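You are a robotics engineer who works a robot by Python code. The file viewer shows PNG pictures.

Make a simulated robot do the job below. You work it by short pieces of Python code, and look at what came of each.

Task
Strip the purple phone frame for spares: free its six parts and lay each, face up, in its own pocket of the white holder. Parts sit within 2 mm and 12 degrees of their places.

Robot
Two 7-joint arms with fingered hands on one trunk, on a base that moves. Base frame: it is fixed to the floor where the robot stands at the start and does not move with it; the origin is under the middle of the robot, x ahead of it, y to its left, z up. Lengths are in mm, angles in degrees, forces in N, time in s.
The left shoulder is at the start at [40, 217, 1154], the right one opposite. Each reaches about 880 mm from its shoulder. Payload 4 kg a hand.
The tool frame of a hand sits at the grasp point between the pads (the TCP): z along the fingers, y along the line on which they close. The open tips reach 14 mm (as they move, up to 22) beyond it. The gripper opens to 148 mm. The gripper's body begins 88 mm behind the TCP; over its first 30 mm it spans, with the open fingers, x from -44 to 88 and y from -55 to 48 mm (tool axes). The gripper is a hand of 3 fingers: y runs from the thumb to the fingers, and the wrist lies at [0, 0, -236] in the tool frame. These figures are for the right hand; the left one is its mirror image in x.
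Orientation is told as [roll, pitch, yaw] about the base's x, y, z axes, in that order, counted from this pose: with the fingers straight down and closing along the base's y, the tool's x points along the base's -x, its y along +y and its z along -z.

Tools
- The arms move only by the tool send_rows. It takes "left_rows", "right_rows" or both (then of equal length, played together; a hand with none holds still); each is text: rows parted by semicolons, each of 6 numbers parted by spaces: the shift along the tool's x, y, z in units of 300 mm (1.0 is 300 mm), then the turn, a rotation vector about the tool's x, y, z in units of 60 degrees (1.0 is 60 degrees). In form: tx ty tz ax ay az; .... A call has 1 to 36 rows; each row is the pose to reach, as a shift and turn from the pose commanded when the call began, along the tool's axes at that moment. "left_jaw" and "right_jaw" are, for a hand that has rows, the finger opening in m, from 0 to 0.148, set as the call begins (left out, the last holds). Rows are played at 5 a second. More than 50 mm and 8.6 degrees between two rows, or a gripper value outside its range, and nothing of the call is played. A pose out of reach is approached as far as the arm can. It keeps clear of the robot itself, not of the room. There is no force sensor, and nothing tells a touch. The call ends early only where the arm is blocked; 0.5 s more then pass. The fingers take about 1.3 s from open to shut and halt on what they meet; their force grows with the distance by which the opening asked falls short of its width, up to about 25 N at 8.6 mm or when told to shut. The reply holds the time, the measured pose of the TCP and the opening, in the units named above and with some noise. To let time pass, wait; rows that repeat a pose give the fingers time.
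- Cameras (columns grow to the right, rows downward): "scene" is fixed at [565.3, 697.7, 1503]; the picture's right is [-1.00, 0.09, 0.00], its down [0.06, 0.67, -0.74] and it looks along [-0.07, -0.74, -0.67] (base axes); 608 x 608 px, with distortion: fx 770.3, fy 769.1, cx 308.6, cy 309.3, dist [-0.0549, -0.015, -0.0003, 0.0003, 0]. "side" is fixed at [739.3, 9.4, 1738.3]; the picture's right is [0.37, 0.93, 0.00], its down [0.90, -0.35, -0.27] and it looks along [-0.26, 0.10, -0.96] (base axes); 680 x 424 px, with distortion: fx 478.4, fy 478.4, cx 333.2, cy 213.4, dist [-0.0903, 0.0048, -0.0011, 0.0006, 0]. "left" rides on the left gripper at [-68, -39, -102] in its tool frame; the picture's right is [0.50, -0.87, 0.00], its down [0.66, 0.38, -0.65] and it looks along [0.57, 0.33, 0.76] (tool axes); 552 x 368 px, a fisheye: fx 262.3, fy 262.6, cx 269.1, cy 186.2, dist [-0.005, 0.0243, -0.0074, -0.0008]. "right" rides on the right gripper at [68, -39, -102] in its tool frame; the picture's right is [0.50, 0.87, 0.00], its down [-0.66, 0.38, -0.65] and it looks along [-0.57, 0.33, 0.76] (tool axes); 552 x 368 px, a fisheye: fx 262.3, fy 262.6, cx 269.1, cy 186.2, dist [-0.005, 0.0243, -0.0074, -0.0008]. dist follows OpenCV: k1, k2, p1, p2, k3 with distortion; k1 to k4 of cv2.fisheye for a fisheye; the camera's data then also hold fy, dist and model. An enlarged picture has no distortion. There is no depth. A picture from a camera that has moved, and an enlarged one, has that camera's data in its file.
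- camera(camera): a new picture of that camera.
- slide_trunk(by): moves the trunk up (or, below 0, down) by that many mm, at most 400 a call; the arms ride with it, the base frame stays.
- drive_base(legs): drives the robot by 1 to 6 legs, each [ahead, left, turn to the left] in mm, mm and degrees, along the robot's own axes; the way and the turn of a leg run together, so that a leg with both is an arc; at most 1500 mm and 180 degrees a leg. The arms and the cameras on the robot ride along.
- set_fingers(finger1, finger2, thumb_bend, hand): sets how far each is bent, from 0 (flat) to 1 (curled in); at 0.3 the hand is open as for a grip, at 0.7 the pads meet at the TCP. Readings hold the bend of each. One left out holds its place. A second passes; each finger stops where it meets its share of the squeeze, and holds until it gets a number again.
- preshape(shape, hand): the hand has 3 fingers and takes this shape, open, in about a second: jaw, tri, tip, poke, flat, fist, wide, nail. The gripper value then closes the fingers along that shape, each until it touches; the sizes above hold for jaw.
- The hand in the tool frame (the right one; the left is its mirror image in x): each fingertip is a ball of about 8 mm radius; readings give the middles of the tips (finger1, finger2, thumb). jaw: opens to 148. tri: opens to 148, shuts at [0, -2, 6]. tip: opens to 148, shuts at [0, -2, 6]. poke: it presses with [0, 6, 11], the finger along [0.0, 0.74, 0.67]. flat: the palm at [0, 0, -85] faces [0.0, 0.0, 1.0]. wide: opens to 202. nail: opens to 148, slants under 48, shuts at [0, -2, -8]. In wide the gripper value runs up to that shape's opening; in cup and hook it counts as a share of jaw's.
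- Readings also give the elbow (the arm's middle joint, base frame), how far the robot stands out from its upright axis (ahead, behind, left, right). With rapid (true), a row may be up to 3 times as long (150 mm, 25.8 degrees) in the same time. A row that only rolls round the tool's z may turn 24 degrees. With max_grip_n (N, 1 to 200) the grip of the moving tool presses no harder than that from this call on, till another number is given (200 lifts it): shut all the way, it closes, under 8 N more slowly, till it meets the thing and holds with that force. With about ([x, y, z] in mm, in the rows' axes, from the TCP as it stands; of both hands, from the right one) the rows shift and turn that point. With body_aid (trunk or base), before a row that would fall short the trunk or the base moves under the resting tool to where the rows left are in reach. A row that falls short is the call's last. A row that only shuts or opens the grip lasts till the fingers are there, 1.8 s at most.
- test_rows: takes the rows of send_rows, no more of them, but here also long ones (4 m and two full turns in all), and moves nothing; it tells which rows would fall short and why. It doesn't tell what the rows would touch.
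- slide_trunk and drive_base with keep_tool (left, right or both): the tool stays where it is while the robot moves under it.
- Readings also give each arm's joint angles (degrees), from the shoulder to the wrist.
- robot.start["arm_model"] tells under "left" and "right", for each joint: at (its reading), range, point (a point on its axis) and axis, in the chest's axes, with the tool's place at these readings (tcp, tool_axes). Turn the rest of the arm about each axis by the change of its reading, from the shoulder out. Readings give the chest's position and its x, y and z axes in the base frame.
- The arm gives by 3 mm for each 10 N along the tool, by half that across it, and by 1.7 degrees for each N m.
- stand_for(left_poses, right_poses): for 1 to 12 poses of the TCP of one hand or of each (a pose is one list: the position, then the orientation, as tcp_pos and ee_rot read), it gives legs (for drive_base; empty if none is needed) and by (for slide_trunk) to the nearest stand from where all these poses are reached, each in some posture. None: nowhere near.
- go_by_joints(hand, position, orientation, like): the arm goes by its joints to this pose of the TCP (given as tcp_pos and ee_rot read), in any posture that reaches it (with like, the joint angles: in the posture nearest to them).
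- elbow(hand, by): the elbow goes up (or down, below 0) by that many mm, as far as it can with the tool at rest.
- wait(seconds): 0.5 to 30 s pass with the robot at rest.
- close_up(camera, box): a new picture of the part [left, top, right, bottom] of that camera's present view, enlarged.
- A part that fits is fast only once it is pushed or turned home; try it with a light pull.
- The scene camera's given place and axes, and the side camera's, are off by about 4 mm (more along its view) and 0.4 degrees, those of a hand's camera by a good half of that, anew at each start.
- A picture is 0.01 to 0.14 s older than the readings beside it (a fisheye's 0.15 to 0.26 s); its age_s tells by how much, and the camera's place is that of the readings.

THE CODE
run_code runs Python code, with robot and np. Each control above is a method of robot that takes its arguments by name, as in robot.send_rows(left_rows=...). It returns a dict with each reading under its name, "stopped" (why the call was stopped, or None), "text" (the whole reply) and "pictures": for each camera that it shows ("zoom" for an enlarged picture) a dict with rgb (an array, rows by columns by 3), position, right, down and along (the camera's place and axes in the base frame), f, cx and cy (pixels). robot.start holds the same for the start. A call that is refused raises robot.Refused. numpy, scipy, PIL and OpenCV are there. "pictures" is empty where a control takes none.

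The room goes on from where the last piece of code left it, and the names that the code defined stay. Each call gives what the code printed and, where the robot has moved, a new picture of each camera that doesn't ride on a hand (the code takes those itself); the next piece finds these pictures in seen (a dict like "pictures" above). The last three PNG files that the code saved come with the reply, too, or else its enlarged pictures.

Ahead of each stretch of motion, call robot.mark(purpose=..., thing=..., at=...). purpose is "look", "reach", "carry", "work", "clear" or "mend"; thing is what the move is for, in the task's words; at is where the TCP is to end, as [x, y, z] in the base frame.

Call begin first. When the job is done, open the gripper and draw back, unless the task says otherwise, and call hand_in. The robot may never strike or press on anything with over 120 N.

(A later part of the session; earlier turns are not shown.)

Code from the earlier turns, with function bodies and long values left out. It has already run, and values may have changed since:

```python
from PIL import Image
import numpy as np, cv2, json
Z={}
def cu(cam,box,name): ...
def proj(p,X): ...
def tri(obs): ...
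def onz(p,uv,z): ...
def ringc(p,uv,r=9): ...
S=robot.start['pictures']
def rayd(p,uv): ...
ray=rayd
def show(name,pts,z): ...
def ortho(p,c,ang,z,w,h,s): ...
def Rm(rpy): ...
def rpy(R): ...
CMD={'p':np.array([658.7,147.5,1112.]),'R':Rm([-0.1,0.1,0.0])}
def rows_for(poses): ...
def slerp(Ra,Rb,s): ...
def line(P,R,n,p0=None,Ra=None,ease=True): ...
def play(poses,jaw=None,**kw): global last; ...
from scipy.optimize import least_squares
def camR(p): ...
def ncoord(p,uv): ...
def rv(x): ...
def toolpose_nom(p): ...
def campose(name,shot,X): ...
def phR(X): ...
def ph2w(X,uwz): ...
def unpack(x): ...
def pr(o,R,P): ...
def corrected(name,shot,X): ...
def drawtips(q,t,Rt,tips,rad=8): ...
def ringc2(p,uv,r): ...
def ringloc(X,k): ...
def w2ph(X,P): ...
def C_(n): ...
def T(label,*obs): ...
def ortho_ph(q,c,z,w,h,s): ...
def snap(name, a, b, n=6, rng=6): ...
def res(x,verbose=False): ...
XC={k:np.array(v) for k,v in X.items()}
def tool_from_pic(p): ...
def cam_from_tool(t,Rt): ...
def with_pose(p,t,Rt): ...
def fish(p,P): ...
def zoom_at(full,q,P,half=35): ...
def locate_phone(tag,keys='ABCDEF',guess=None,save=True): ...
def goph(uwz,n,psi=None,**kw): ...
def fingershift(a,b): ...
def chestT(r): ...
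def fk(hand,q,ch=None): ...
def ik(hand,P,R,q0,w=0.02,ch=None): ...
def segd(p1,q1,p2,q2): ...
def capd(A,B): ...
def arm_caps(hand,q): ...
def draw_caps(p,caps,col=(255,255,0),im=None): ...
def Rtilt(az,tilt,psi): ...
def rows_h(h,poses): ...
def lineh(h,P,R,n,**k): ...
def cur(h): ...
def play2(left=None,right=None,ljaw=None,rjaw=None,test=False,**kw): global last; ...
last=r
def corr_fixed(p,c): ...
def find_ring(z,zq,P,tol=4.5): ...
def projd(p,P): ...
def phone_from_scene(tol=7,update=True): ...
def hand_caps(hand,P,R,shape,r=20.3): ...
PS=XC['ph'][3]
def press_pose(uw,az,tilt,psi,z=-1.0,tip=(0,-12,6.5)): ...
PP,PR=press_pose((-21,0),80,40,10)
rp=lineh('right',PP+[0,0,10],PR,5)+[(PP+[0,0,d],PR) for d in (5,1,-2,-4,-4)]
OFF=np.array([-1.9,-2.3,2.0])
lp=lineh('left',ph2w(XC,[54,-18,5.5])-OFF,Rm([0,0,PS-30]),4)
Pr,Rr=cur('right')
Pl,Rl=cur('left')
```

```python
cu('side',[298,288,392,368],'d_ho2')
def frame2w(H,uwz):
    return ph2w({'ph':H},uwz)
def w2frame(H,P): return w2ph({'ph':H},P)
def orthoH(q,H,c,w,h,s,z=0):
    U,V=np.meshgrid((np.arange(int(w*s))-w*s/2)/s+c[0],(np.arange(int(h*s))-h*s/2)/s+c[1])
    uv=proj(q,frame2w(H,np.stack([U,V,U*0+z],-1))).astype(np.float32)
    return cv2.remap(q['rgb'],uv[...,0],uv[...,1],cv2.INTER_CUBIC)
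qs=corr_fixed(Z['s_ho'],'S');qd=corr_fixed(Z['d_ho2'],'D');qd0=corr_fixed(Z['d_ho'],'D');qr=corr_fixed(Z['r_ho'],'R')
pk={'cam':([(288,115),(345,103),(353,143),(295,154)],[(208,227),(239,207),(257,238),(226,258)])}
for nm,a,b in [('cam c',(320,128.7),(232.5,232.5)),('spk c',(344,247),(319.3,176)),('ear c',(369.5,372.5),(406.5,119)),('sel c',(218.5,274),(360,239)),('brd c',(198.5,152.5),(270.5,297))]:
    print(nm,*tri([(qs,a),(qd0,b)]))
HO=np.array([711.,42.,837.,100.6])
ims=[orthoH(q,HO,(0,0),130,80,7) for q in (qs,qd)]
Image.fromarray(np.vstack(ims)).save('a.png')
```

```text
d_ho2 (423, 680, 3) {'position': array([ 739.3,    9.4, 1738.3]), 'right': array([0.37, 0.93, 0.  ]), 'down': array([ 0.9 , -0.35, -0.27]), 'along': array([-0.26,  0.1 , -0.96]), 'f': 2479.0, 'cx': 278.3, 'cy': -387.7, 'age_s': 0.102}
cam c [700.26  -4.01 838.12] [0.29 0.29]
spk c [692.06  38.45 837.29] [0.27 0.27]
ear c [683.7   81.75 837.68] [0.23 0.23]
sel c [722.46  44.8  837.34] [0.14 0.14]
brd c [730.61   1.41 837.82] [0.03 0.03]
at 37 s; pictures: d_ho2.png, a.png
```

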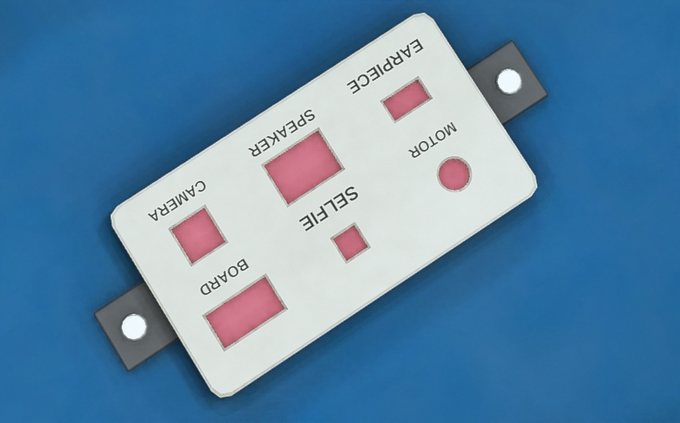

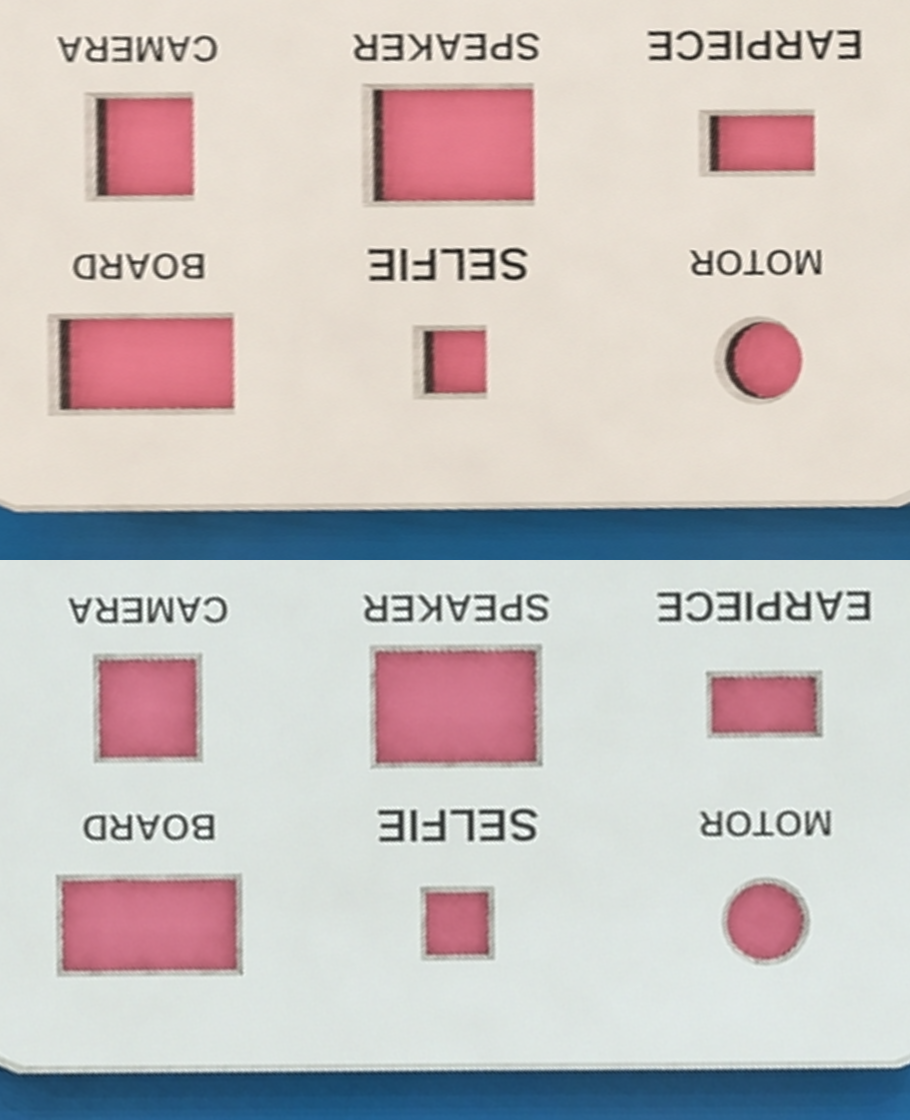

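```python
def gray(im): return cv2.cvtColor(im,cv2.COLOR_RGB2GRAY).astype(np.float32)
def match(img,tpl):
    r=cv2.matchTemplate(img,tpl,cv2.TM_CCOEFF_NORMED);_,m,_,(x,y)=cv2.minMaxLoc(r)
    def sub(a,b,c): return 0.5*(a-c)/(a-2*b+c+1e-12)
    dx=sub(*r[y,x-1:x+2]) if 0<x<r.shape[1]-1 else 0;dy=sub(*r[y-1:y+2,x]) if 0<y<r.shape[0]-1 else 0
    return np.array([x+dx-(r.shape[1]-1)/2,y+dy-(r.shape[0]-1)/2]),m
HO=np.array([*(frame2w(HO,[0.3,-3.6,0])[:2]),838.0,100.85])
def pocket_fit(q,H,c,size,s=20):
    im=orthoH(q,H,c,size[0]+8,size[1]+8,s).astype(np.float32);g=cv2.GaussianBlur(im.mean(2),(0,0),1.5);h,w=g.shape
    out=[]
    for prof in (g[h//2-s*2:h//2+s*2].mean(0),g[:,w//2-s*2:w//2+s*2].mean(1)):
        n=len(prof);wh=(prof[:s].mean()+prof[-s:].mean())/2
        a=np.argmax(prof<wh-15);b=n-1-np.argmax(prof[::-1]<wh-15);out.append(((a+b)/2-n/2)/s);out.append((b-a)/s)
    return np.array([c[0]+out[0],c[1]+out[2]]),np.array([out[1],out[3]])
POCK=dict(cam=(-44,-15.5),spk=(0,-15.5),ear=(44,-15.5),brd=(-44,15.5),sel=(0,15.5),mot=(44,15.5))
SIZE=dict(cam=(13,13),spk=(22,15),ear=(14,7),brd=(24,12),sel=(8,8),mot=(10,10))
for it in range(3):
    M=np.array([pocket_fit(qd,HO,POCK[k],SIZE[k])[0] for k in POCK]);N=np.array([POCK[k] for k in POCK])
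    d=(M-N).mean(0);ang=np.sum(N[:,0]*(M-N)[:,1]-N[:,1]*(M-N)[:,0])/np.sum(N**2)
    HO[:2]=frame2w(HO,[d[0],d[1],0])[:2];HO[3]-=np.degrees(ang)
print(HO)
for k in POCK: print(k,*pocket_fit(qd,HO,POCK[k],SIZE[k]))
LAB=dict(cam=(-44,-29.4,26,6.5),spk=(0,-29.4,29,6.5),ear=(44,-29.4,33,6.5),brd=(-44,1.6,22,6.5),sel=(0,1.6,26,7),mot=(44,1.6,22,6.5))
for k,(u,w,a,b) in LAB.items():
    tpl=gray(orthoH(qd,HO,(u,w),a,b,8))
    print(k,[ (lambda m:(np.round(m[0]/8,2).tolist(),round(m[1],2)))(match(gray(orthoH(q,HO,(u,w),a+6,b+6,8)),tpl)) for q in (qs,qr)])
im=orthoH(qd,HO,(0,0),140,84,7)
for k,(u,w,a,b) in LAB.items(): cv2.rectangle(im,(int((u-a/2+70)*7),int((w-b/2+42)*7)),(int((u+a/2+70)*7),int((w+b/2+42)*7)),(0,200,0))
for k,(u,w) in POCK.items(): a,b=SIZE[k];cv2.rectangle(im,(int((u-a/2+70)*7),int((w-b/2+42)*7)),(int((u+a/2+70)*7),int((w+b/2+42)*7)),(255,255,0))
Image.fromarray(im).save('a.png')
```

```text
[707.37  41.5  838.   100.95]
cam [-44.  -15.5] [15.6 15.6]
spk [  0.   -15.47] [24.6  17.65]
ear [ 44.  -15.5] [16.6  9.6]
brd [-44.   15.5] [26.6 14.5]
sel [ 0.  15.5] [10.6 10.6]
mot [44.   15.47] [12.5  12.45]
cam [([-0.41999998688697815, -0.20000000298023224], 0.97), ([0.15000000596046448, 0.18000000715255737], 0.94)]
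spk [([-0.3700000047683716, -0.20000000298023224], 0.98), ([0.17000000178813934, 0.1899999976158142], 0.93)]
ear [([-0.3499999940395355, -0.20000000298023224], 0.98), ([0.20999999344348907, 0.20999999344348907], 0.95)]
brd [([-0.4099999964237213, -0.1899999976158142], 0.97), ([0.12999999523162842, 0.20000000298023224], 0.93)]
sel [([-0.3700000047683716, -0.1899999976158142], 0.98), ([0.1599999964237213, 0.2199999988079071], 0.94)]
mot [([-0.30000001192092896, -0.1899999976158142], 0.97), ([0.1899999976158142, 0.20999999344348907], 0.92)]
at 37 s; pictures: a.png
```

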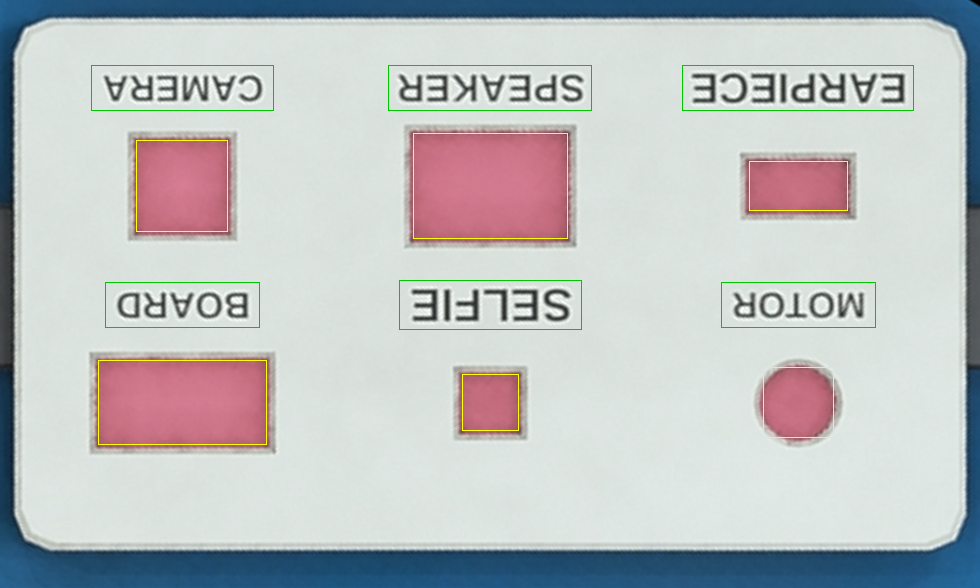

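```python
Sc=corr_fixed(S['scene'],'S');Sd=corr_fixed(S['side'],'D');Sr=corr_fixed(S['right'],'R')
def edge3d(obs):
    N=[];D=[]
    for p,a,b in obs:
        o,d1=ray(p,a);_,d2=ray(p,b);n=np.cross(d1,d2);n/=np.linalg.norm(n);N.append(n);D.append(n@o)
    N=np.array(N);D=np.array(D)
    def at(z): 
        xy=np.linalg.lstsq(N[:,:2],D-N[:,2]*z,rcond=None)[0];return np.r_[xy,z]
    return at
e1=edge3d([(Sc,(105,470),(0,405)),(Sd,(419,316),(517,398))]);print('stencil edge',e1(825),e1(925),e1(1025),'top',tri([(Sd,(517,398))]+[(Sc,(0,405))])[0])
e2=edge3d([(Sc,(90,355),(0,305)),(Sd,(338,371),(371,423))]);print('SIM edge',e2(825),e2(925),e2(1025))
e2b=edge3d([(Sc,(90,355),(0,305)),(Sr,(217,200),(190,339))]);print('SIM edge b',e2b(825),e2b(925),e2b(1025))
print(onz(Sd,(585,202),825),onz(Sd,(419,316),825),onz(Sd,(338,371),825),onz(Sd,(256,423),825))
for z in (950,1000,1050): print('top guess',z,onz(Sd,(517,398),z),onz(Sr,(190,339),z))
```

```text
stencil edge [737.39 181.58 825.  ] [794.58 192.57 925.  ] [ 851.77  203.57 1025.  ] top [855.11 225.58 995.43]
SIM edge [771.64   3.51 825.  ] [847.12  20.2  925.  ] [ 922.6    36.89 1025.  ]
SIM edge b [773.09   2.33 825.  ] [849.76  18.06 925.  ] [ 926.42   33.8  1025.  ]
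[662.13 597.42 825.  ] [741.59 183.77 825.  ] [777.99   4.79 825.  ] [ 809.3  -166.58  825.  ]
top guess 950 [919.09 253.03 950.  ] [1449.79  154.61  950.  ]
top guess 1000 [ 907.89  237.69 1000.  ] [1258.74  110.11 1000.  ]
top guess 1050 [ 896.7   222.36 1050.  ] [1067.69   65.61 1050.  ]
at 37 s; pictures: none, as the robot has not moved
```

```python
from scipy.interpolate import PchipInterpolator
def yaw_of(R): return rpy(R)[2]
def flow(h,wps,vmax=42,wmax=8.0,tail=1,psi0=None):
    # wps: list of (P,psi) for a hand that points straight down; smooth start and stop
    P0,R0_=cur(h);ps0=yaw_of(R0_) if psi0 is None else psi0
    ps0=ps0+360*round((wps[0][1]-ps0)/360)
    K=np.array([np.r_[P0,ps0]]+[np.r_[P,a] for P,a in wps],float)
    def dist(D): return np.maximum(np.linalg.norm(D[:,:3],axis=1)/vmax,np.abs(D[:,3])/wmax)
    s=np.r_[0,np.cumsum(np.sqrt(dist(np.diff(K,axis=0))+1e-6))]
    F=PchipInterpolator(s,K)(np.linspace(0,s[-1],400));L=np.r_[0,np.cumsum(dist(np.diff(F,axis=0)))]
    n=2
    while True:
        i=np.arange(n);v=np.minimum(1,np.minimum((i+1)/3.0,(n-i)/3.5))
        if v.sum()>=L[-1]: break
        n+=1
    c=np.cumsum(v)/v.sum()*L[-1]
    Q=np.stack([np.interp(c,L,F[:,j]) for j in range(4)],1)
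    o=[(q[:3],Rm([0,0,q[3]])) for q in Q]
    return o+[o[-1]]*tail
nrm=np.array([np.cos(np.radians(10.9)),np.sin(np.radians(10.9)),0]);alo=np.array([-nrm[1],nrm[0],0])
def stand_clear(caps):
    best=1e9
    for a,b,r in caps:
        for P in (a,b,(a+b)/2):
            for c,sgn in ((np.array([737,182,825.]),1),(np.array([772,3,825.]),-1)):
                d=P-c;front=(0.55*d[2]-d@nrm)/np.hypot(1,0.55);side=-sgn*(d@alo);top=d[2]-290
                v=np.array([max(front,0),max(side,0),max(top,0)]);best=min(best,np.linalg.norm(v)-r)
    return best
def check(h,path,oshape='shut',shape='nail',r=18):
    o='right' if h=='left' else 'left'
    O=hand_caps(o,np.array(last[o+'_tcp_pos']),Rm(last[o+'_ee_rot']),oshape)+arm_caps(o,last[o+'_joint angles'])
    q=np.array(last[h+'_joint angles']);out=[]
    for P,R in path:
        q,e=ik(h,P,R,q);H=hand_caps(h,P,R,shape,r)
        out.append((round(capd(H+arm_caps(h,q),O)[0]),round(stand_clear(H)),round(e)))
    print(len(path),'rows; other hand',[x[0] for x in out],'\n stands',[x[1] for x in out],'ik',max(x[2] for x in out),'q',np.round(q))
REL=dict(d=np.array([1.49,0.47]),dpsi=-30.43,z=-0.2)
tg=frame2w(HO,[-44-1.49,-15.5-0.47,10]);psi=HO[3]-30.43
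path=flow('left',[(CMD['p']+[8,6,30],78),([620,252,885],76),([695,150,885],73),(tg-OFF+[0,14,14],psi),(tg-OFF,psi)],tail=2)
check('left',path);play2(left=path,test=True)
print(np.array([p for p,_ in path]))
```

```text
15 rows; other hand [25, 31, 34, 24, 23, 29, 45, 49, 60, 76, 61, 50, 43, 43, 43] 
 stands [145, 144, 118, 87, 60, 44, 37, 37, 45, 52, 42, 40, 37, 37, 37] ik 0 q [  82.   28.  -91.   86. -128.  102.    7.]
every row is in reach
left fingertips at the last pose, as now bent (base frame): [[698.0, 7.0, 855.0], [692.0, -14.0, 855.0], [713.0, -10.0, 855.0]]
[[524.53 249.47 847.02]
 [536.99 252.48 868.59]
 [574.57 252.34 879.61]
 [613.46 252.07 884.8 ]
 [648.32 237.03 885.  ]
 [672.74 206.42 885.  ]
 [689.89 171.19 885.  ]
 [696.62 132.67 884.32]
 [699.19  93.74 879.97]
 [700.98  55.11 873.18]
 [702.04  22.5  864.98]
 [702.23   2.64 854.9 ]
 [702.23  -3.89 846.  ]
 [702.23  -3.89 846.  ]
 [702.23  -3.89 846.  ]]
at 37 s; pictures: scene, side
```

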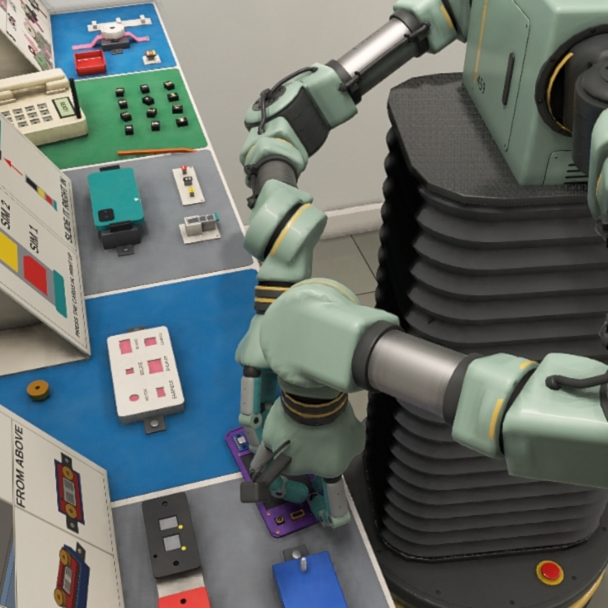

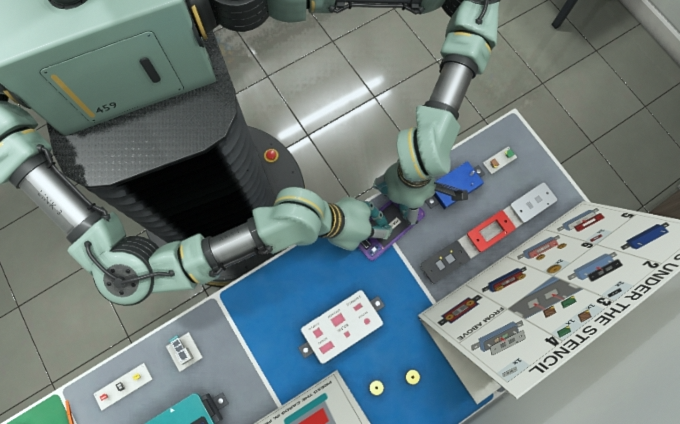

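```python
REFQ=qd
PATCH=[]
for k,(u,w,a,b) in LAB.items():
    for s_ in (-1,1): PATCH.append((k+('L' if s_<0 else 'R'),u+s_*a/4,w,a/2,b))
TPL={p[0]:gray(orthoH(REFQ,HO,p[1:3],p[3],p[4],8)) for p in PATCH}
def locate_holder(tag,save=True):
    full=robot.camera(camera='left')['pictures']['left'];Z[tag]=full
    t0,R0_=toolpose_nom(full);n=np.array([-1.2,-0.3,0.8,0,0,0.]);zs={}
    for it in range(2):
        t=t0+n[:3];Rt=rv(n[3:])@R0_;q=with_pose(full,t,Rt);obs=[]
        for name,u,w,a,b in PATCH:
            if name not in zs: zs[name]=zoom_at(full,q,frame2w(HO,[u,w,0]),42)
            z=zs[name]
            if z is None: continue
            zq=with_pose(z,t,Rt);m=(8 if it==0 else 3)
            img=cv2.GaussianBlur(gray(orthoH(zq,HO,(u,w),a+m,b+m,8)),(0,0),1.0)
            d,sc=match(img,TPL[name])
            if sc>0.85: obs.append((name,frame2w(HO,[u,w,0]),ncoord(z,proj(zq,frame2w(HO,[u+d[0]/8,w+d[1]/8,0]))),sc))
        def f(n):
            o,R=cam_from_tool(t0+n[:3],rv(n[3:])@R0_);r=list(n[:3]/1.5)+list(n[3:]/0.15)
            for k,P,nc,_ in obs:
                a,d=pr(o,R,P);r+=list((a-nc)*d/0.05)
            return np.array(r)
        s=least_squares(f,n);n=s.x
    t=t0+n[:3];Rt=rv(n[3:])@R0_;sd=np.sqrt(np.diag(np.linalg.inv(s.jac.T@s.jac)))
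    print(tag,[o[0] for o in obs],'rms',np.round(np.sqrt(np.mean((s.fun[6:]*0.05)**2)),3),'noise',n,'sd',sd[:3],'\n tool',t,rpy(Rt),'in holder',w2frame(HO,t),'dpsi',round(rpy(Rt)[2]-HO[3],2),'true-cmd',t-CMD['p'])
    if save: Image.fromarray(cv2.resize(full['rgb'],(1104,736),interpolation=cv2.INTER_LANCZOS4)).save(tag+'.png')
    return t,Rt
robot.mark(purpose='carry',thing='camera module',at=[float(x) for x in frame2w(HO,[-45.5,-16,0])])
r=play2(left=path)
th,Rh=locate_holder('l17')
cu('left',[195,115,345,255],'l17_tips')
cu('scene',[110,300,200,390],'s17')
```

```text
t 40.3 stopped None chest [165.0, -148.9, 1156.8]
  left cmd [702.23  -3.89 846.  ] meas-cmd [-1.33 -2.71  1.8 ] rot err [ 0.03  0.09 -0.02] open 9.8
     tips [[-11.2, 7.6, -7.2], [11.7, 6.9, -8.0], [0.3, -13.1, -7.9]] j [82.8, 28.6, -91.4, 88.0, -128.3, 102.6, 8.3] elb [532.0, 216.7, 1112.8]
  right cmd [559.66 184.32 831.08] meas-cmd [-0.36 -2.12  5.72] rot err [-0.03 -0.2  -0.09] open 0.1
l17 ['spkR', 'earL', 'earR', 'brdL', 'brdR', 'selL', 'selR', 'motL', 'motR'] rms 0.012 noise [-0.78  0.88  0.43  0.02 -0.04  0.13] sd [0.05 0.03 0.11] 
 tool [701.04  -7.24 849.  ] [ 0.18 -0.1  70.5 ] in holder [-46.65 -15.47  11.  ] dpsi -30.45 true-cmd [-1.19 -3.34  3.  ]
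l17_tips (552, 552, 3) {'position': array([761.7,  42.6, 950.5]), 'right': array([ 0.65, -0.76, -0.  ]), 'down': array([-0.57, -0.49,  0.65]), 'along': array([-0.5 , -0.42, -0.76]), 'f': 914.8, 'cx': 272.2, 'cy': 280.5, 'age_s': 0.238}
s17 (608, 608, 3) {'position': array([ 565.3,  697.7, 1503. ]), 'right': array([-1.  ,  0.09,  0.  ]), 'down': array([ 0.06,  0.67, -0.74]), 'along': array([-0.07, -0.74, -0.67]), 'f': 5158.4, 'cx': 1335.9, 'cy': 63.3, 'age_s': 0.089}
at 40 s; pictures: scene, side, l17.png, l17_tips.png, s17.png
```

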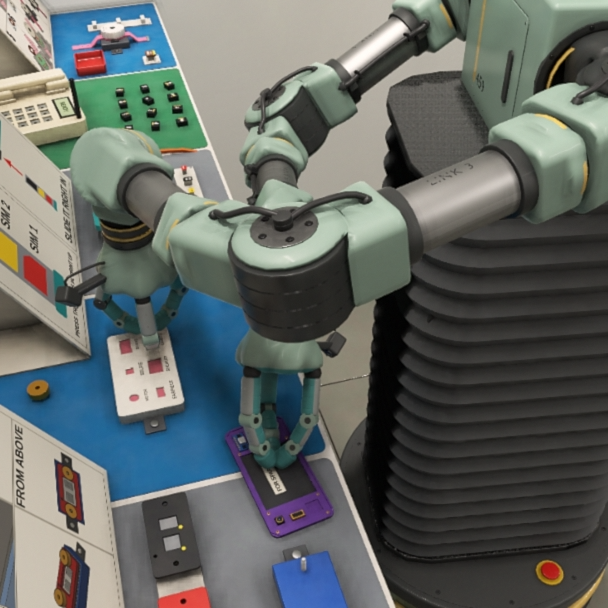

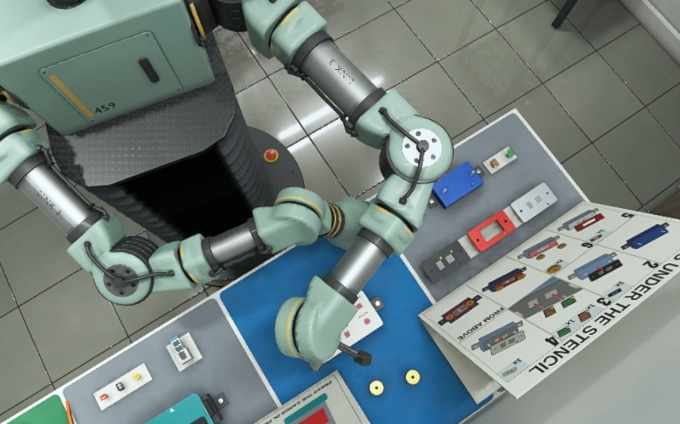

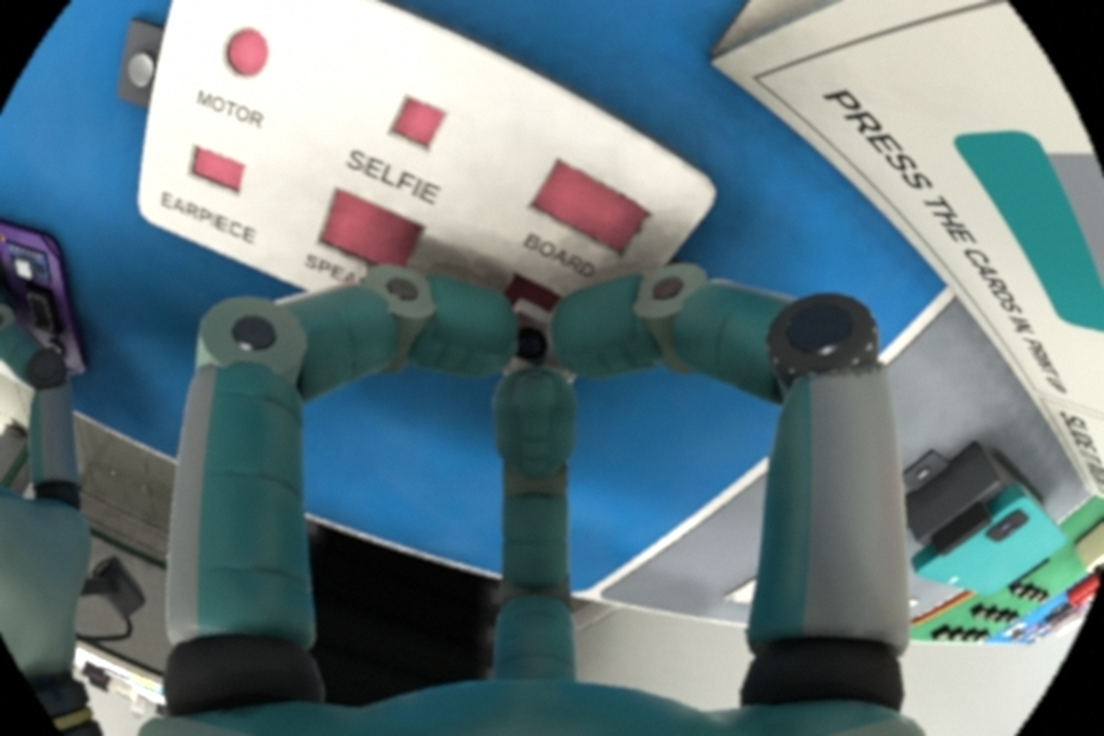

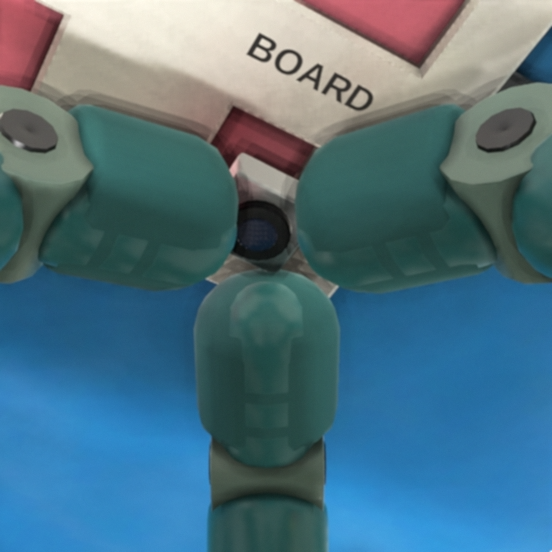

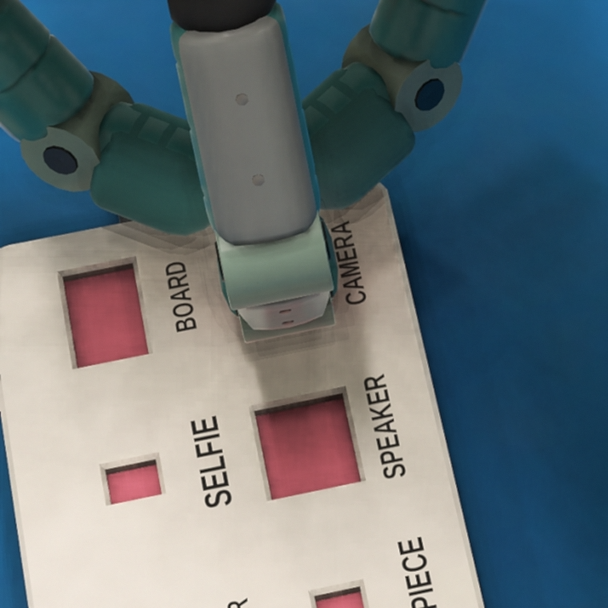

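```python
def step_to(H,now,goal,n=3,dpsi=0,h='left',**kw):
    d=frame2w(H,goal)-frame2w(H,now);P,R=cur(h);R2=rv([0,0,dpsi])@R
    ps=line(P+d,R2,n-1,p0=P,Ra=R);ps=ps+[ps[-1]]
    return play2(**{h:ps},**kw)
r=step_to(HO,w2frame(HO,th),[-45.49,-15.97,3.2],4)
th,Rh=locate_holder('l18',save=False)
cu('left',[215,125,325,225],'l18_tips')
```

```text
t 41.4 stopped None chest [165.0, -148.9, 1156.8]
  left cmd [701.52  -2.85 838.2 ] meas-cmd [-1.22 -2.45  2.5 ] rot err [ 0.03  0.09 -0.02] open 9.8
     tips [[-11.2, 7.6, -7.2], [11.7, 6.9, -8.0], [0.3, -13.1, -7.9]] j [82.0, 28.9, -91.5, 88.1, -128.7, 101.8, 8.5] elb [529.6, 215.3, 1112.7]
  right cmd [559.66 184.32 831.08] meas-cmd [-0.36 -2.12  5.72] rot err [-0.03 -0.2  -0.09] open 0.1
l18 ['earL', 'earR', 'brdR', 'selL', 'selR', 'motL', 'motR'] rms 0.01 noise [-1.18  0.3   0.58 -0.03 -0.04  0.09] sd [0.07 0.02 0.14] 
 tool [699.83  -5.86 841.  ] [ 0.11  0.03 70.53] in holder [-45.07 -16.39   3.  ] dpsi -30.42 true-cmd [-1.69 -3.01  2.8 ]
l18_tips (552, 552, 3) {'position': array([760.8,  44.8, 942.3]), 'right': array([ 0.65, -0.76, -0.  ]), 'down': array([-0.57, -0.49,  0.65]), 'along': array([-0.5 , -0.42, -0.76]), 'f': 1271.1, 'cx': 271.2, 'cy': 333.1, 'age_s': 0.24}
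at 41 s; pictures: scene, side, l18_tips.png
```

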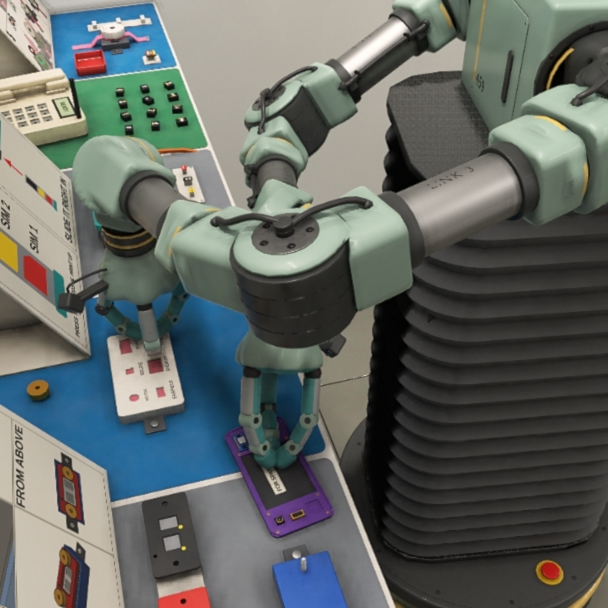

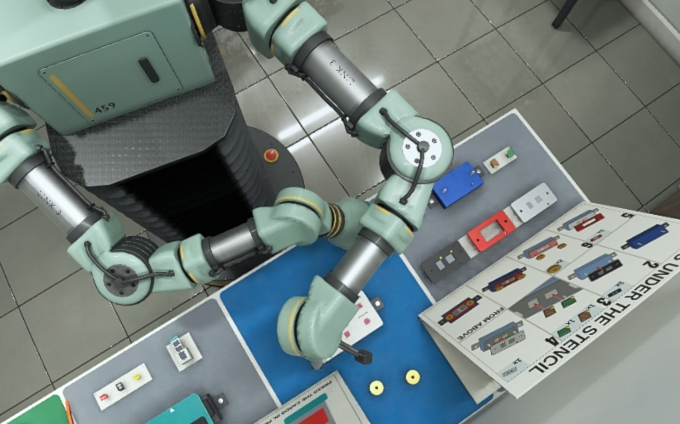

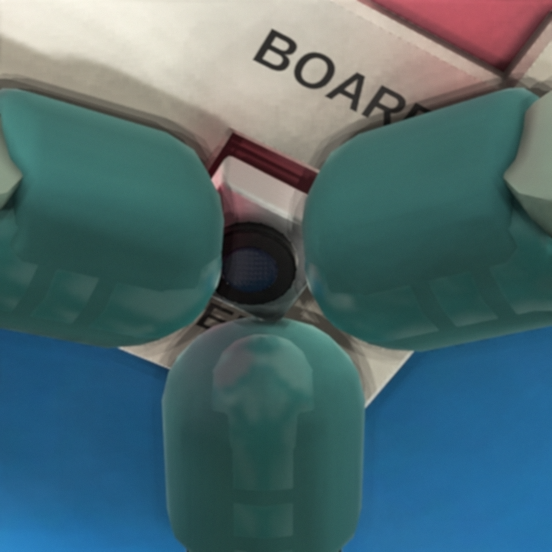

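```python
r=step_to(HO,[-45.07,-16.39,2.8],[-45.35,-16.1,0.0],3)
th,Rh=locate_holder('l19',save=False)
cu('left',[215,125,325,225],'l19_tips')
```

```text
t 43.0 stopped None chest [165.0, -149.1, 1156.8]
  left cmd [701.86  -3.07 835.4 ] meas-cmd [-1.36 -3.53  2.8 ] rot err [ 0.03  0.09 -0.02] open 10.0
     tips [[-11.6, 6.8, -7.8], [11.2, 6.2, -7.9], [0.3, -13.1, -7.9]] j [81.7, 29.0, -91.5, 88.0, -128.8, 101.5, 8.5] elb [529.6, 214.8, 1109.4]
  right cmd [559.66 184.32 831.08] meas-cmd [-0.36 -2.22  5.62] rot err [-0.03 -0.2  -0.09] open 0.1
l19 ['earL', 'earR', 'brdR', 'selL', 'selR', 'motL', 'motR'] rms 0.011 noise [-1.25 -1.34  0.11 -0.01  0.01  0.1 ] sd [0.07 0.02 0.14] 
 tool [699.78  -5.68 837.66] [ 0.06 -0.05 70.42] in holder [-44.88 -16.42  -0.34] dpsi -30.53 true-cmd [-2.08 -2.61  2.26]
l19_tips (552, 552, 3) {'position': array([760.7,  46.4, 939.6]), 'right': array([ 0.65, -0.76, -0.  ]), 'down': array([-0.58, -0.49,  0.65]), 'along': array([-0.5 , -0.42, -0.76]), 'f': 1271.1, 'cx': 271.2, 'cy': 333.1, 'age_s': 0.243}
at 43 s; pictures: scene, side, l19_tips.png
```

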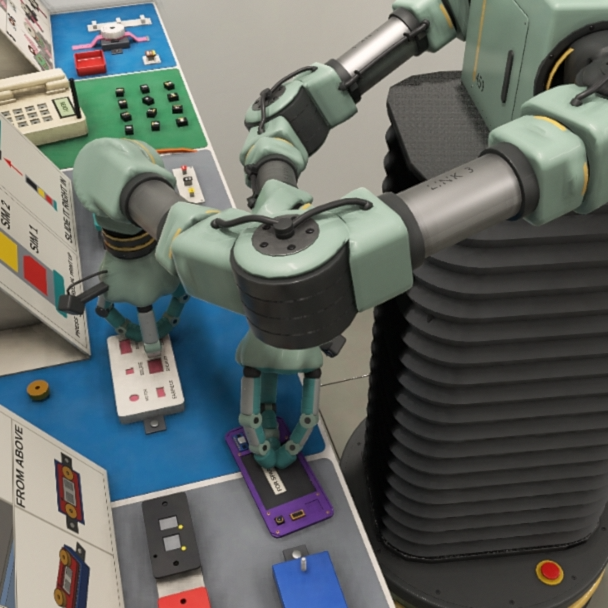

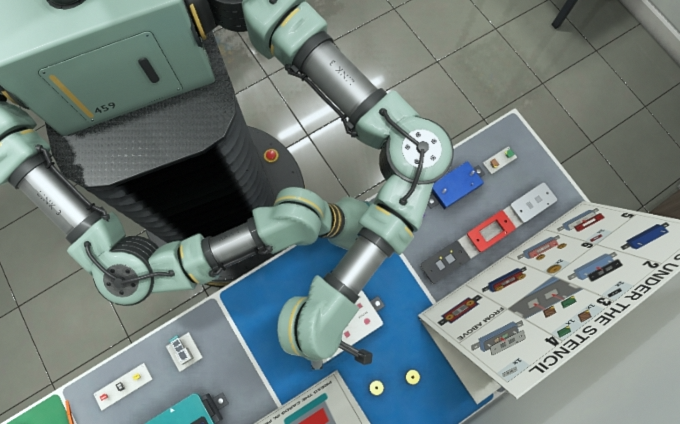

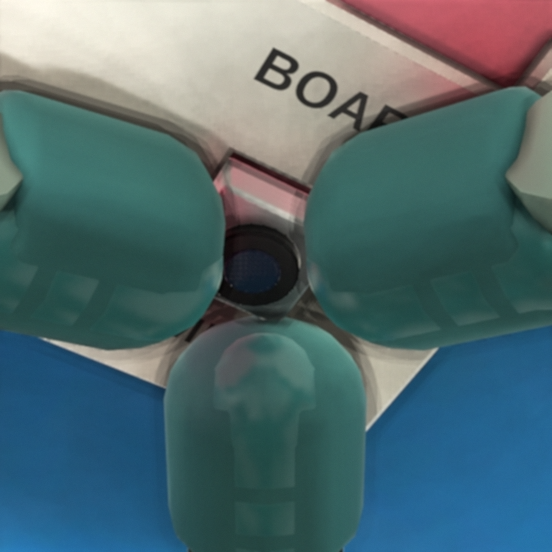

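```python
PS=XC['ph'][3]
tg=ph2w(XC,[55.55,21.3,7])-np.array([-2.2,-2.3,2.0]);psi=PS-30
P0=CMD['p'].copy()
robot.mark(purpose='clear',thing='camera module',at=[float(x) for x in P0+[0,0,8]])
r=play2(left=[cur('left'),(P0+[0,0,1],CMD['R']),(P0+[0,0,8],CMD['R'])],ljaw=17)
cu('left',[215,125,325,225],'l20_tips')
path=flow('left',[(CMD['p']+[0,14,18],71),([698,150,882],73),([630,256,878],77),(tg+[10,1,14],psi),(tg,psi)],tail=2)
check('left',path)
```

```text
t 44.7 stopped None chest [164.9, -148.8, 1156.8]
  left cmd [701.86  -3.07 843.4 ] meas-cmd [-2.36 -1.93  1.8 ] rot err [ 0.03  0.09 -0.02] open 16.6
     tips [[-13.8, 8.3, -7.3], [15.3, 8.0, -6.9], [0.6, -16.6, -7.4]] j [82.4, 29.2, -91.5, 88.5, -128.5, 102.1, 8.5] elb [530.9, 219.7, 1112.6]
  right cmd [559.66 184.32 831.08] meas-cmd [-0.36 -2.12  5.72] rot err [-0.03 -0.2  -0.09] open 0.1
l20_tips (552, 552, 3) {'position': array([761.1,  46.3, 946.2]), 'right': array([ 0.65, -0.76, -0.  ]), 'down': array([-0.57, -0.49,  0.65]), 'along': array([-0.5 , -0.42, -0.76]), 'f': 1271.1, 'cx': 271.2, 'cy': 333.1, 'age_s': 0.246}
14 rows; other hand [50, 63, 76, 58, 50, 44, 30, 25, 25, 26, 24, 19, 19, 19] 
 stands [40, 43, 57, 39, 33, 34, 41, 56, 81, 97, 103, 104, 104, 104] ik 0 q [  79.   73.  -94.  111. -126.   93.    0.]
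at 45 s; pictures: scene, side, l20_tips.png
```

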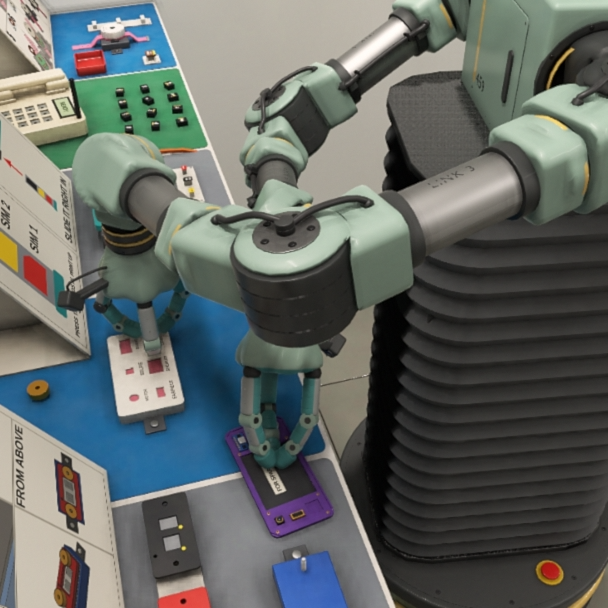

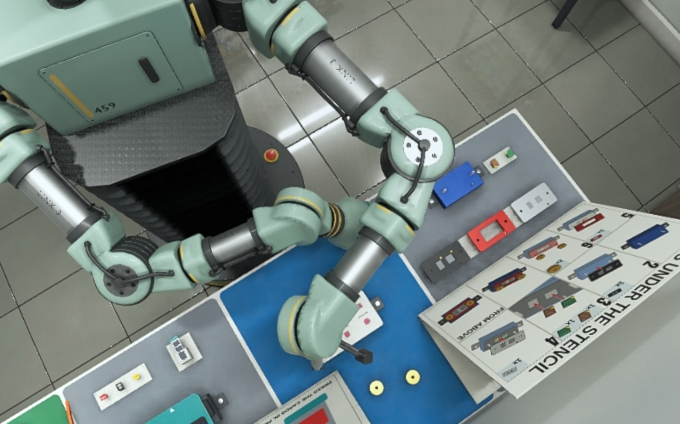

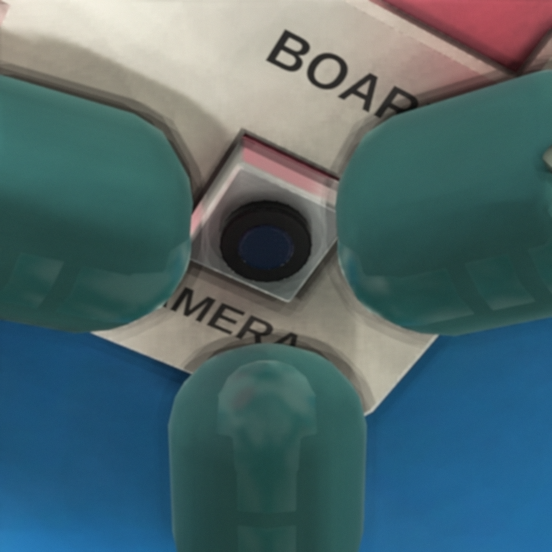

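```python
robot.mark(purpose='reach',thing='selfie camera',at=[float(x) for x in ph2w(XC,[55.55,21.3,0])])
r=play2(left=path,ljaw=11)
phone_from_scene()
t4,R4=locate_phone('l21')
cu('left',[215,125,325,225],'l21_tips')
cu('scene',[120,315,190,385],'s21')
```

```text
t 48.1 stopped None chest [163.8, -148.0, 1156.1]
  left cmd [560.15 260.85 830.36] meas-cmd [-1.65 -0.95 -0.96] rot err [-0.08  0.12 -0.1 ] open 10.4
     tips [[-12.7, 6.7, -7.4], [11.5, 7.3, -8.0], [0.0, -14.0, -7.9]] j [79.2, 73.7, -93.7, 112.4, -126.4, 93.5, 0.7] elb [331.8, 407.3, 1131.4]
  right cmd [559.66 184.32 831.08] meas-cmd [-0.36 -2.12  5.62] rot err [-0.03 -0.2  -0.09] open 0.1
phone [556.02 199.1  825.36 109.12] moved [0.02 0.01 0.   0.02] {'SC': [0.08, -0.05], 'SD': [0.0, -0.0], 'DA': [-0.08, 0.05]}
l21 rings ['B', 'C', 'D', 'F'] res [-0.03  0.01  0.12 -0.   -0.05  0.   -0.04 -0.01] noise [ 0.25 -0.24  0.37 -0.07  0.07  0.15] sd [0.08 0.06 0.16] 
 tool [557.9  259.33 831.02] [ 0.26  0.17 78.95] in phone [56.3  21.5   5.67] true-cmd [-2.25 -1.52  0.67]
l21_tips (552, 552, 3) {'position': array([609.5, 318.8, 932.4]), 'right': array([ 0.75, -0.66, -0.  ]), 'down': array([-0.49, -0.57,  0.66]), 'along': array([-0.43, -0.49, -0.75]), 'f': 1271.1, 'cx': 271.2, 'cy': 333.1, 'age_s': 0.235}
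s21 (608, 608, 3) {'position': array([ 565.3,  697.7, 1503. ]), 'right': array([-1.  ,  0.09,  0.  ]), 'down': array([ 0.06,  0.67, -0.74]), 'along': array([-0.07, -0.74, -0.67]), 'f': 6632.2, 'cx': 1630.8, 'cy': -48.6, 'age_s': 0.118}
at 48 s; pictures: scene, side, l21.png, l21_tips.png, s21.png
```

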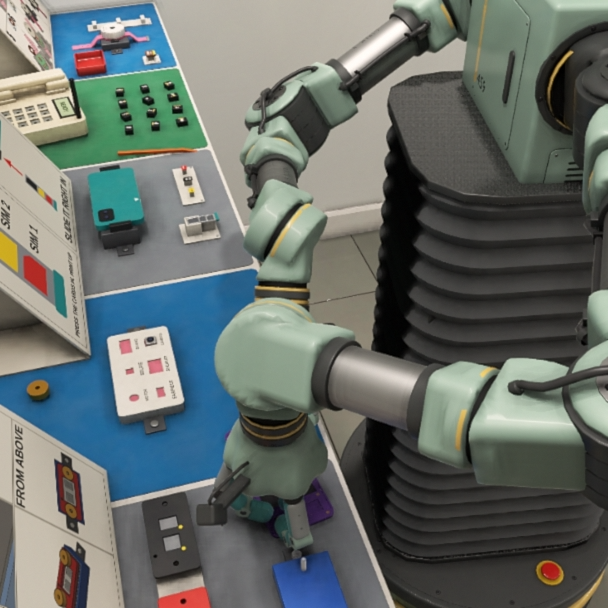

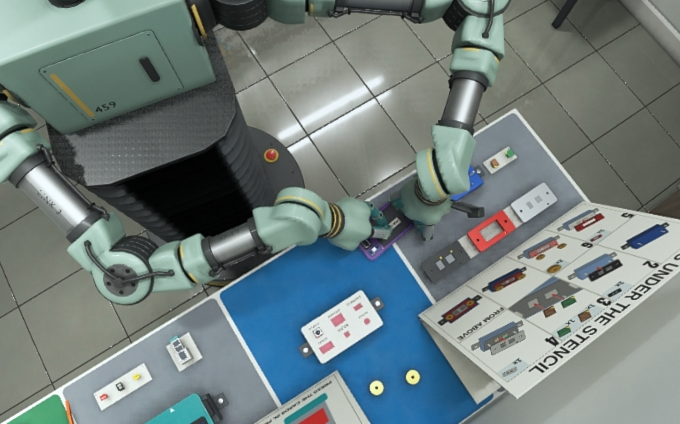

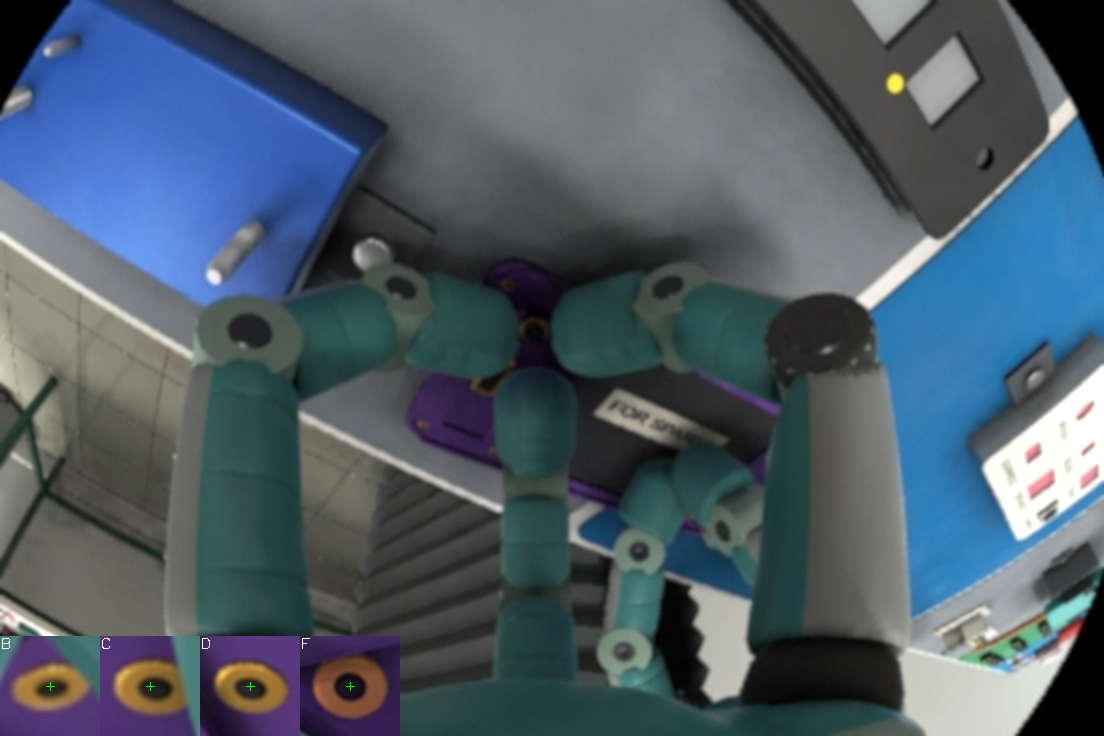

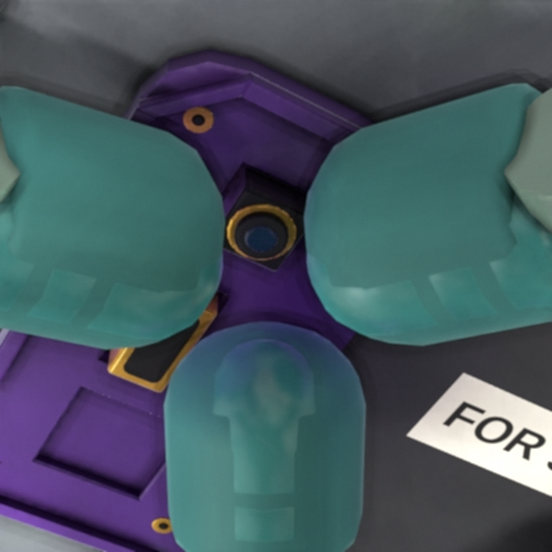

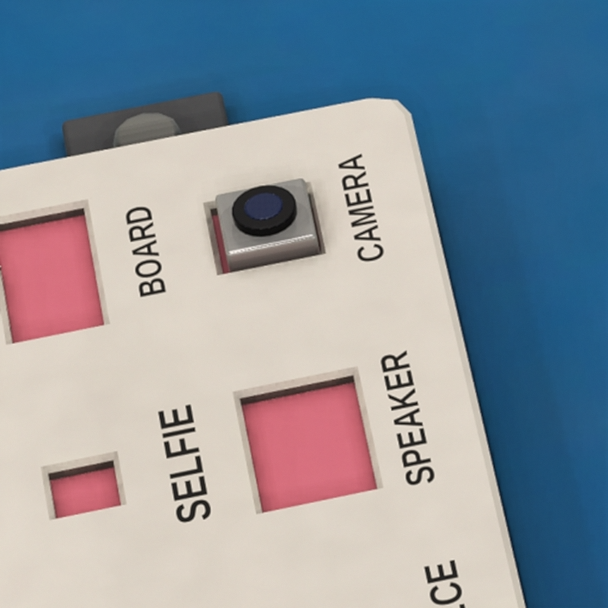

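```python
r=step_to(XC['ph'],[56.3,21.5,5.67],[55.55,21.2,-1.2],4)
t4,R4=locate_phone('l22',keys='BDF',save=False)
cu('left',[215,125,325,225],'l22_tips')
```

```text
t 49.1 stopped None chest [163.9, -148.0, 1156.1]
  left cmd [560.12 260.04 823.49] meas-cmd [ 0.28 -2.04  1.81] rot err [-0.06  0.22 -0.1 ] open 10.4
     tips [[-12.7, 6.7, -7.4], [11.5, 7.3, -8.0], [0.0, -14.0, -7.9]] j [78.4, 73.2, -93.8, 112.2, -126.6, 92.7, 1.3] elb [331.1, 409.7, 1128.3]
  right cmd [559.66 184.32 831.08] meas-cmd [-0.36 -2.12  5.62] rot err [-0.03 -0.2  -0.09] open 0.1
l22 rings ['B', 'D'] res [ 0.   -0.01 -0.    0.01] noise [-1.37  0.34  1.57  0.1   0.05  0.1 ] sd [0.24 0.07 0.24] 
 tool [559.21 257.71 827.11] [ 0.17 -0.04 78.84] in phone [54.33 22.21  1.75] true-cmd [-0.91 -2.33  3.62]
l22_tips (552, 552, 3) {'position': array([612.3, 316.5, 927.4]), 'right': array([ 0.75, -0.66, -0.  ]), 'down': array([-0.5 , -0.57,  0.65]), 'along': array([-0.43, -0.49, -0.76]), 'f': 1271.1, 'cx': 271.2, 'cy': 333.1, 'age_s': 0.219}
at 49 s; pictures: scene, side, l22_tips.png
```

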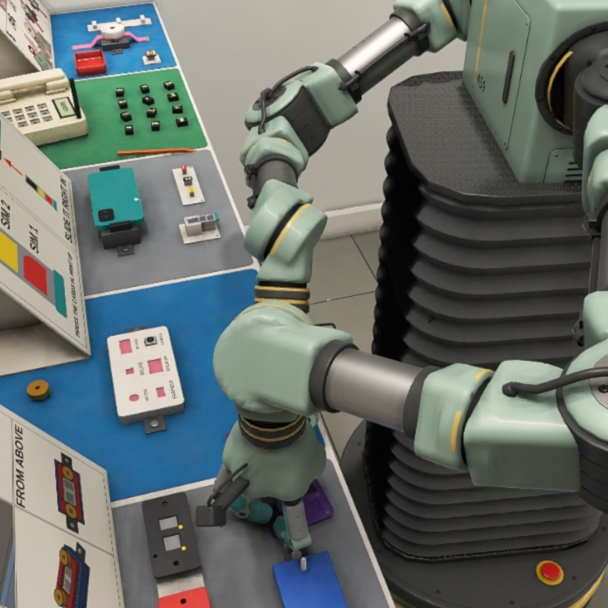

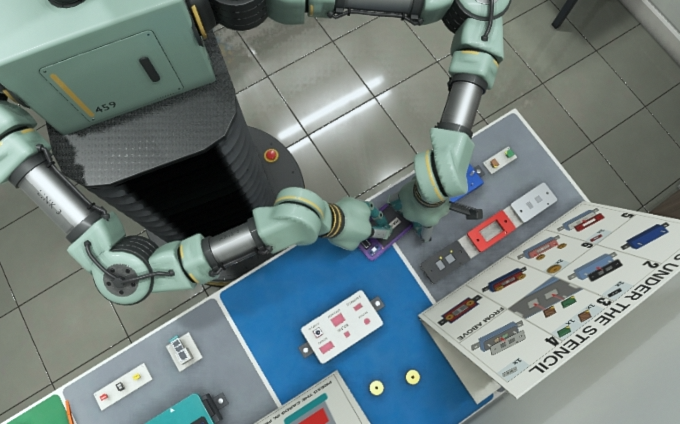

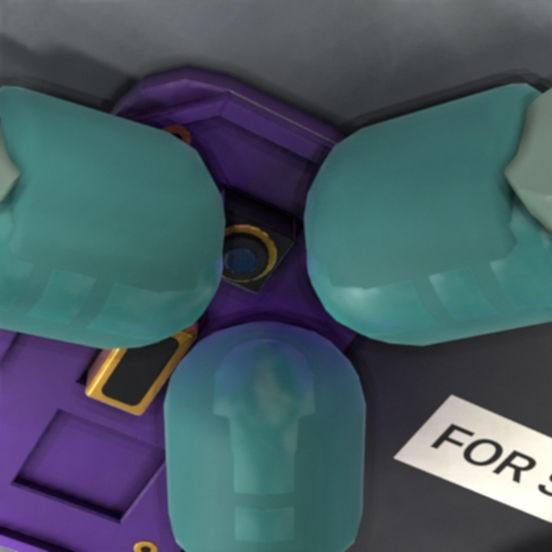

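```python
d=frame2w(XC['ph'],[55.55,21.2,-0.6])-frame2w(XC['ph'],[54.33,22.21,1.4])
r=play2(left=[(CMD['p']+d,CMD['R'])]*3)
t4,R4=locate_phone('l23',keys='BDF',save=False)
cu('left',[215,125,325,225],'l23_tips')
```

```text
t 49.7 stopped None chest [163.7, -148.1, 1156.2]
  left cmd [558.76 260.86 821.49] meas-cmd [-0.36 -2.66  2.81] rot err [-0.08  0.12 -0.1 ] open 10.3
     tips [[-12.7, 6.7, -7.4], [11.5, 7.3, -8.0], [-0.7, -13.6, -8.0]] j [78.2, 73.5, -93.8, 112.3, -126.7, 92.4, 1.4] elb [326.1, 409.8, 1128.4]
  right cmd [559.66 184.32 831.08] meas-cmd [-0.36 -2.12  5.62] rot err [-0.03 -0.2  -0.09] open 0.1
l23 rings ['B', 'D'] res [ 0.   -0.01 -0.    0.01] noise [-0.29 -0.26  0.79  0.11  0.05  0.11] sd [0.24 0.08 0.24] 
 tool [558.13 258.38 825.12] [ 0.09 -0.   78.86] in phone [55.33 21.41 -0.24] true-cmd [-0.64 -2.48  3.63]
l23_tips (552, 552, 3) {'position': array([610. , 317.9, 926.2]), 'right': array([ 0.75, -0.66,  0.  ]), 'down': array([-0.5 , -0.57,  0.65]), 'along': array([-0.43, -0.49, -0.76]), 'f': 1271.1, 'cx': 271.2, 'cy': 333.1, 'age_s': 0.237}
at 50 s; pictures: scene, side, l23_tips.png
```

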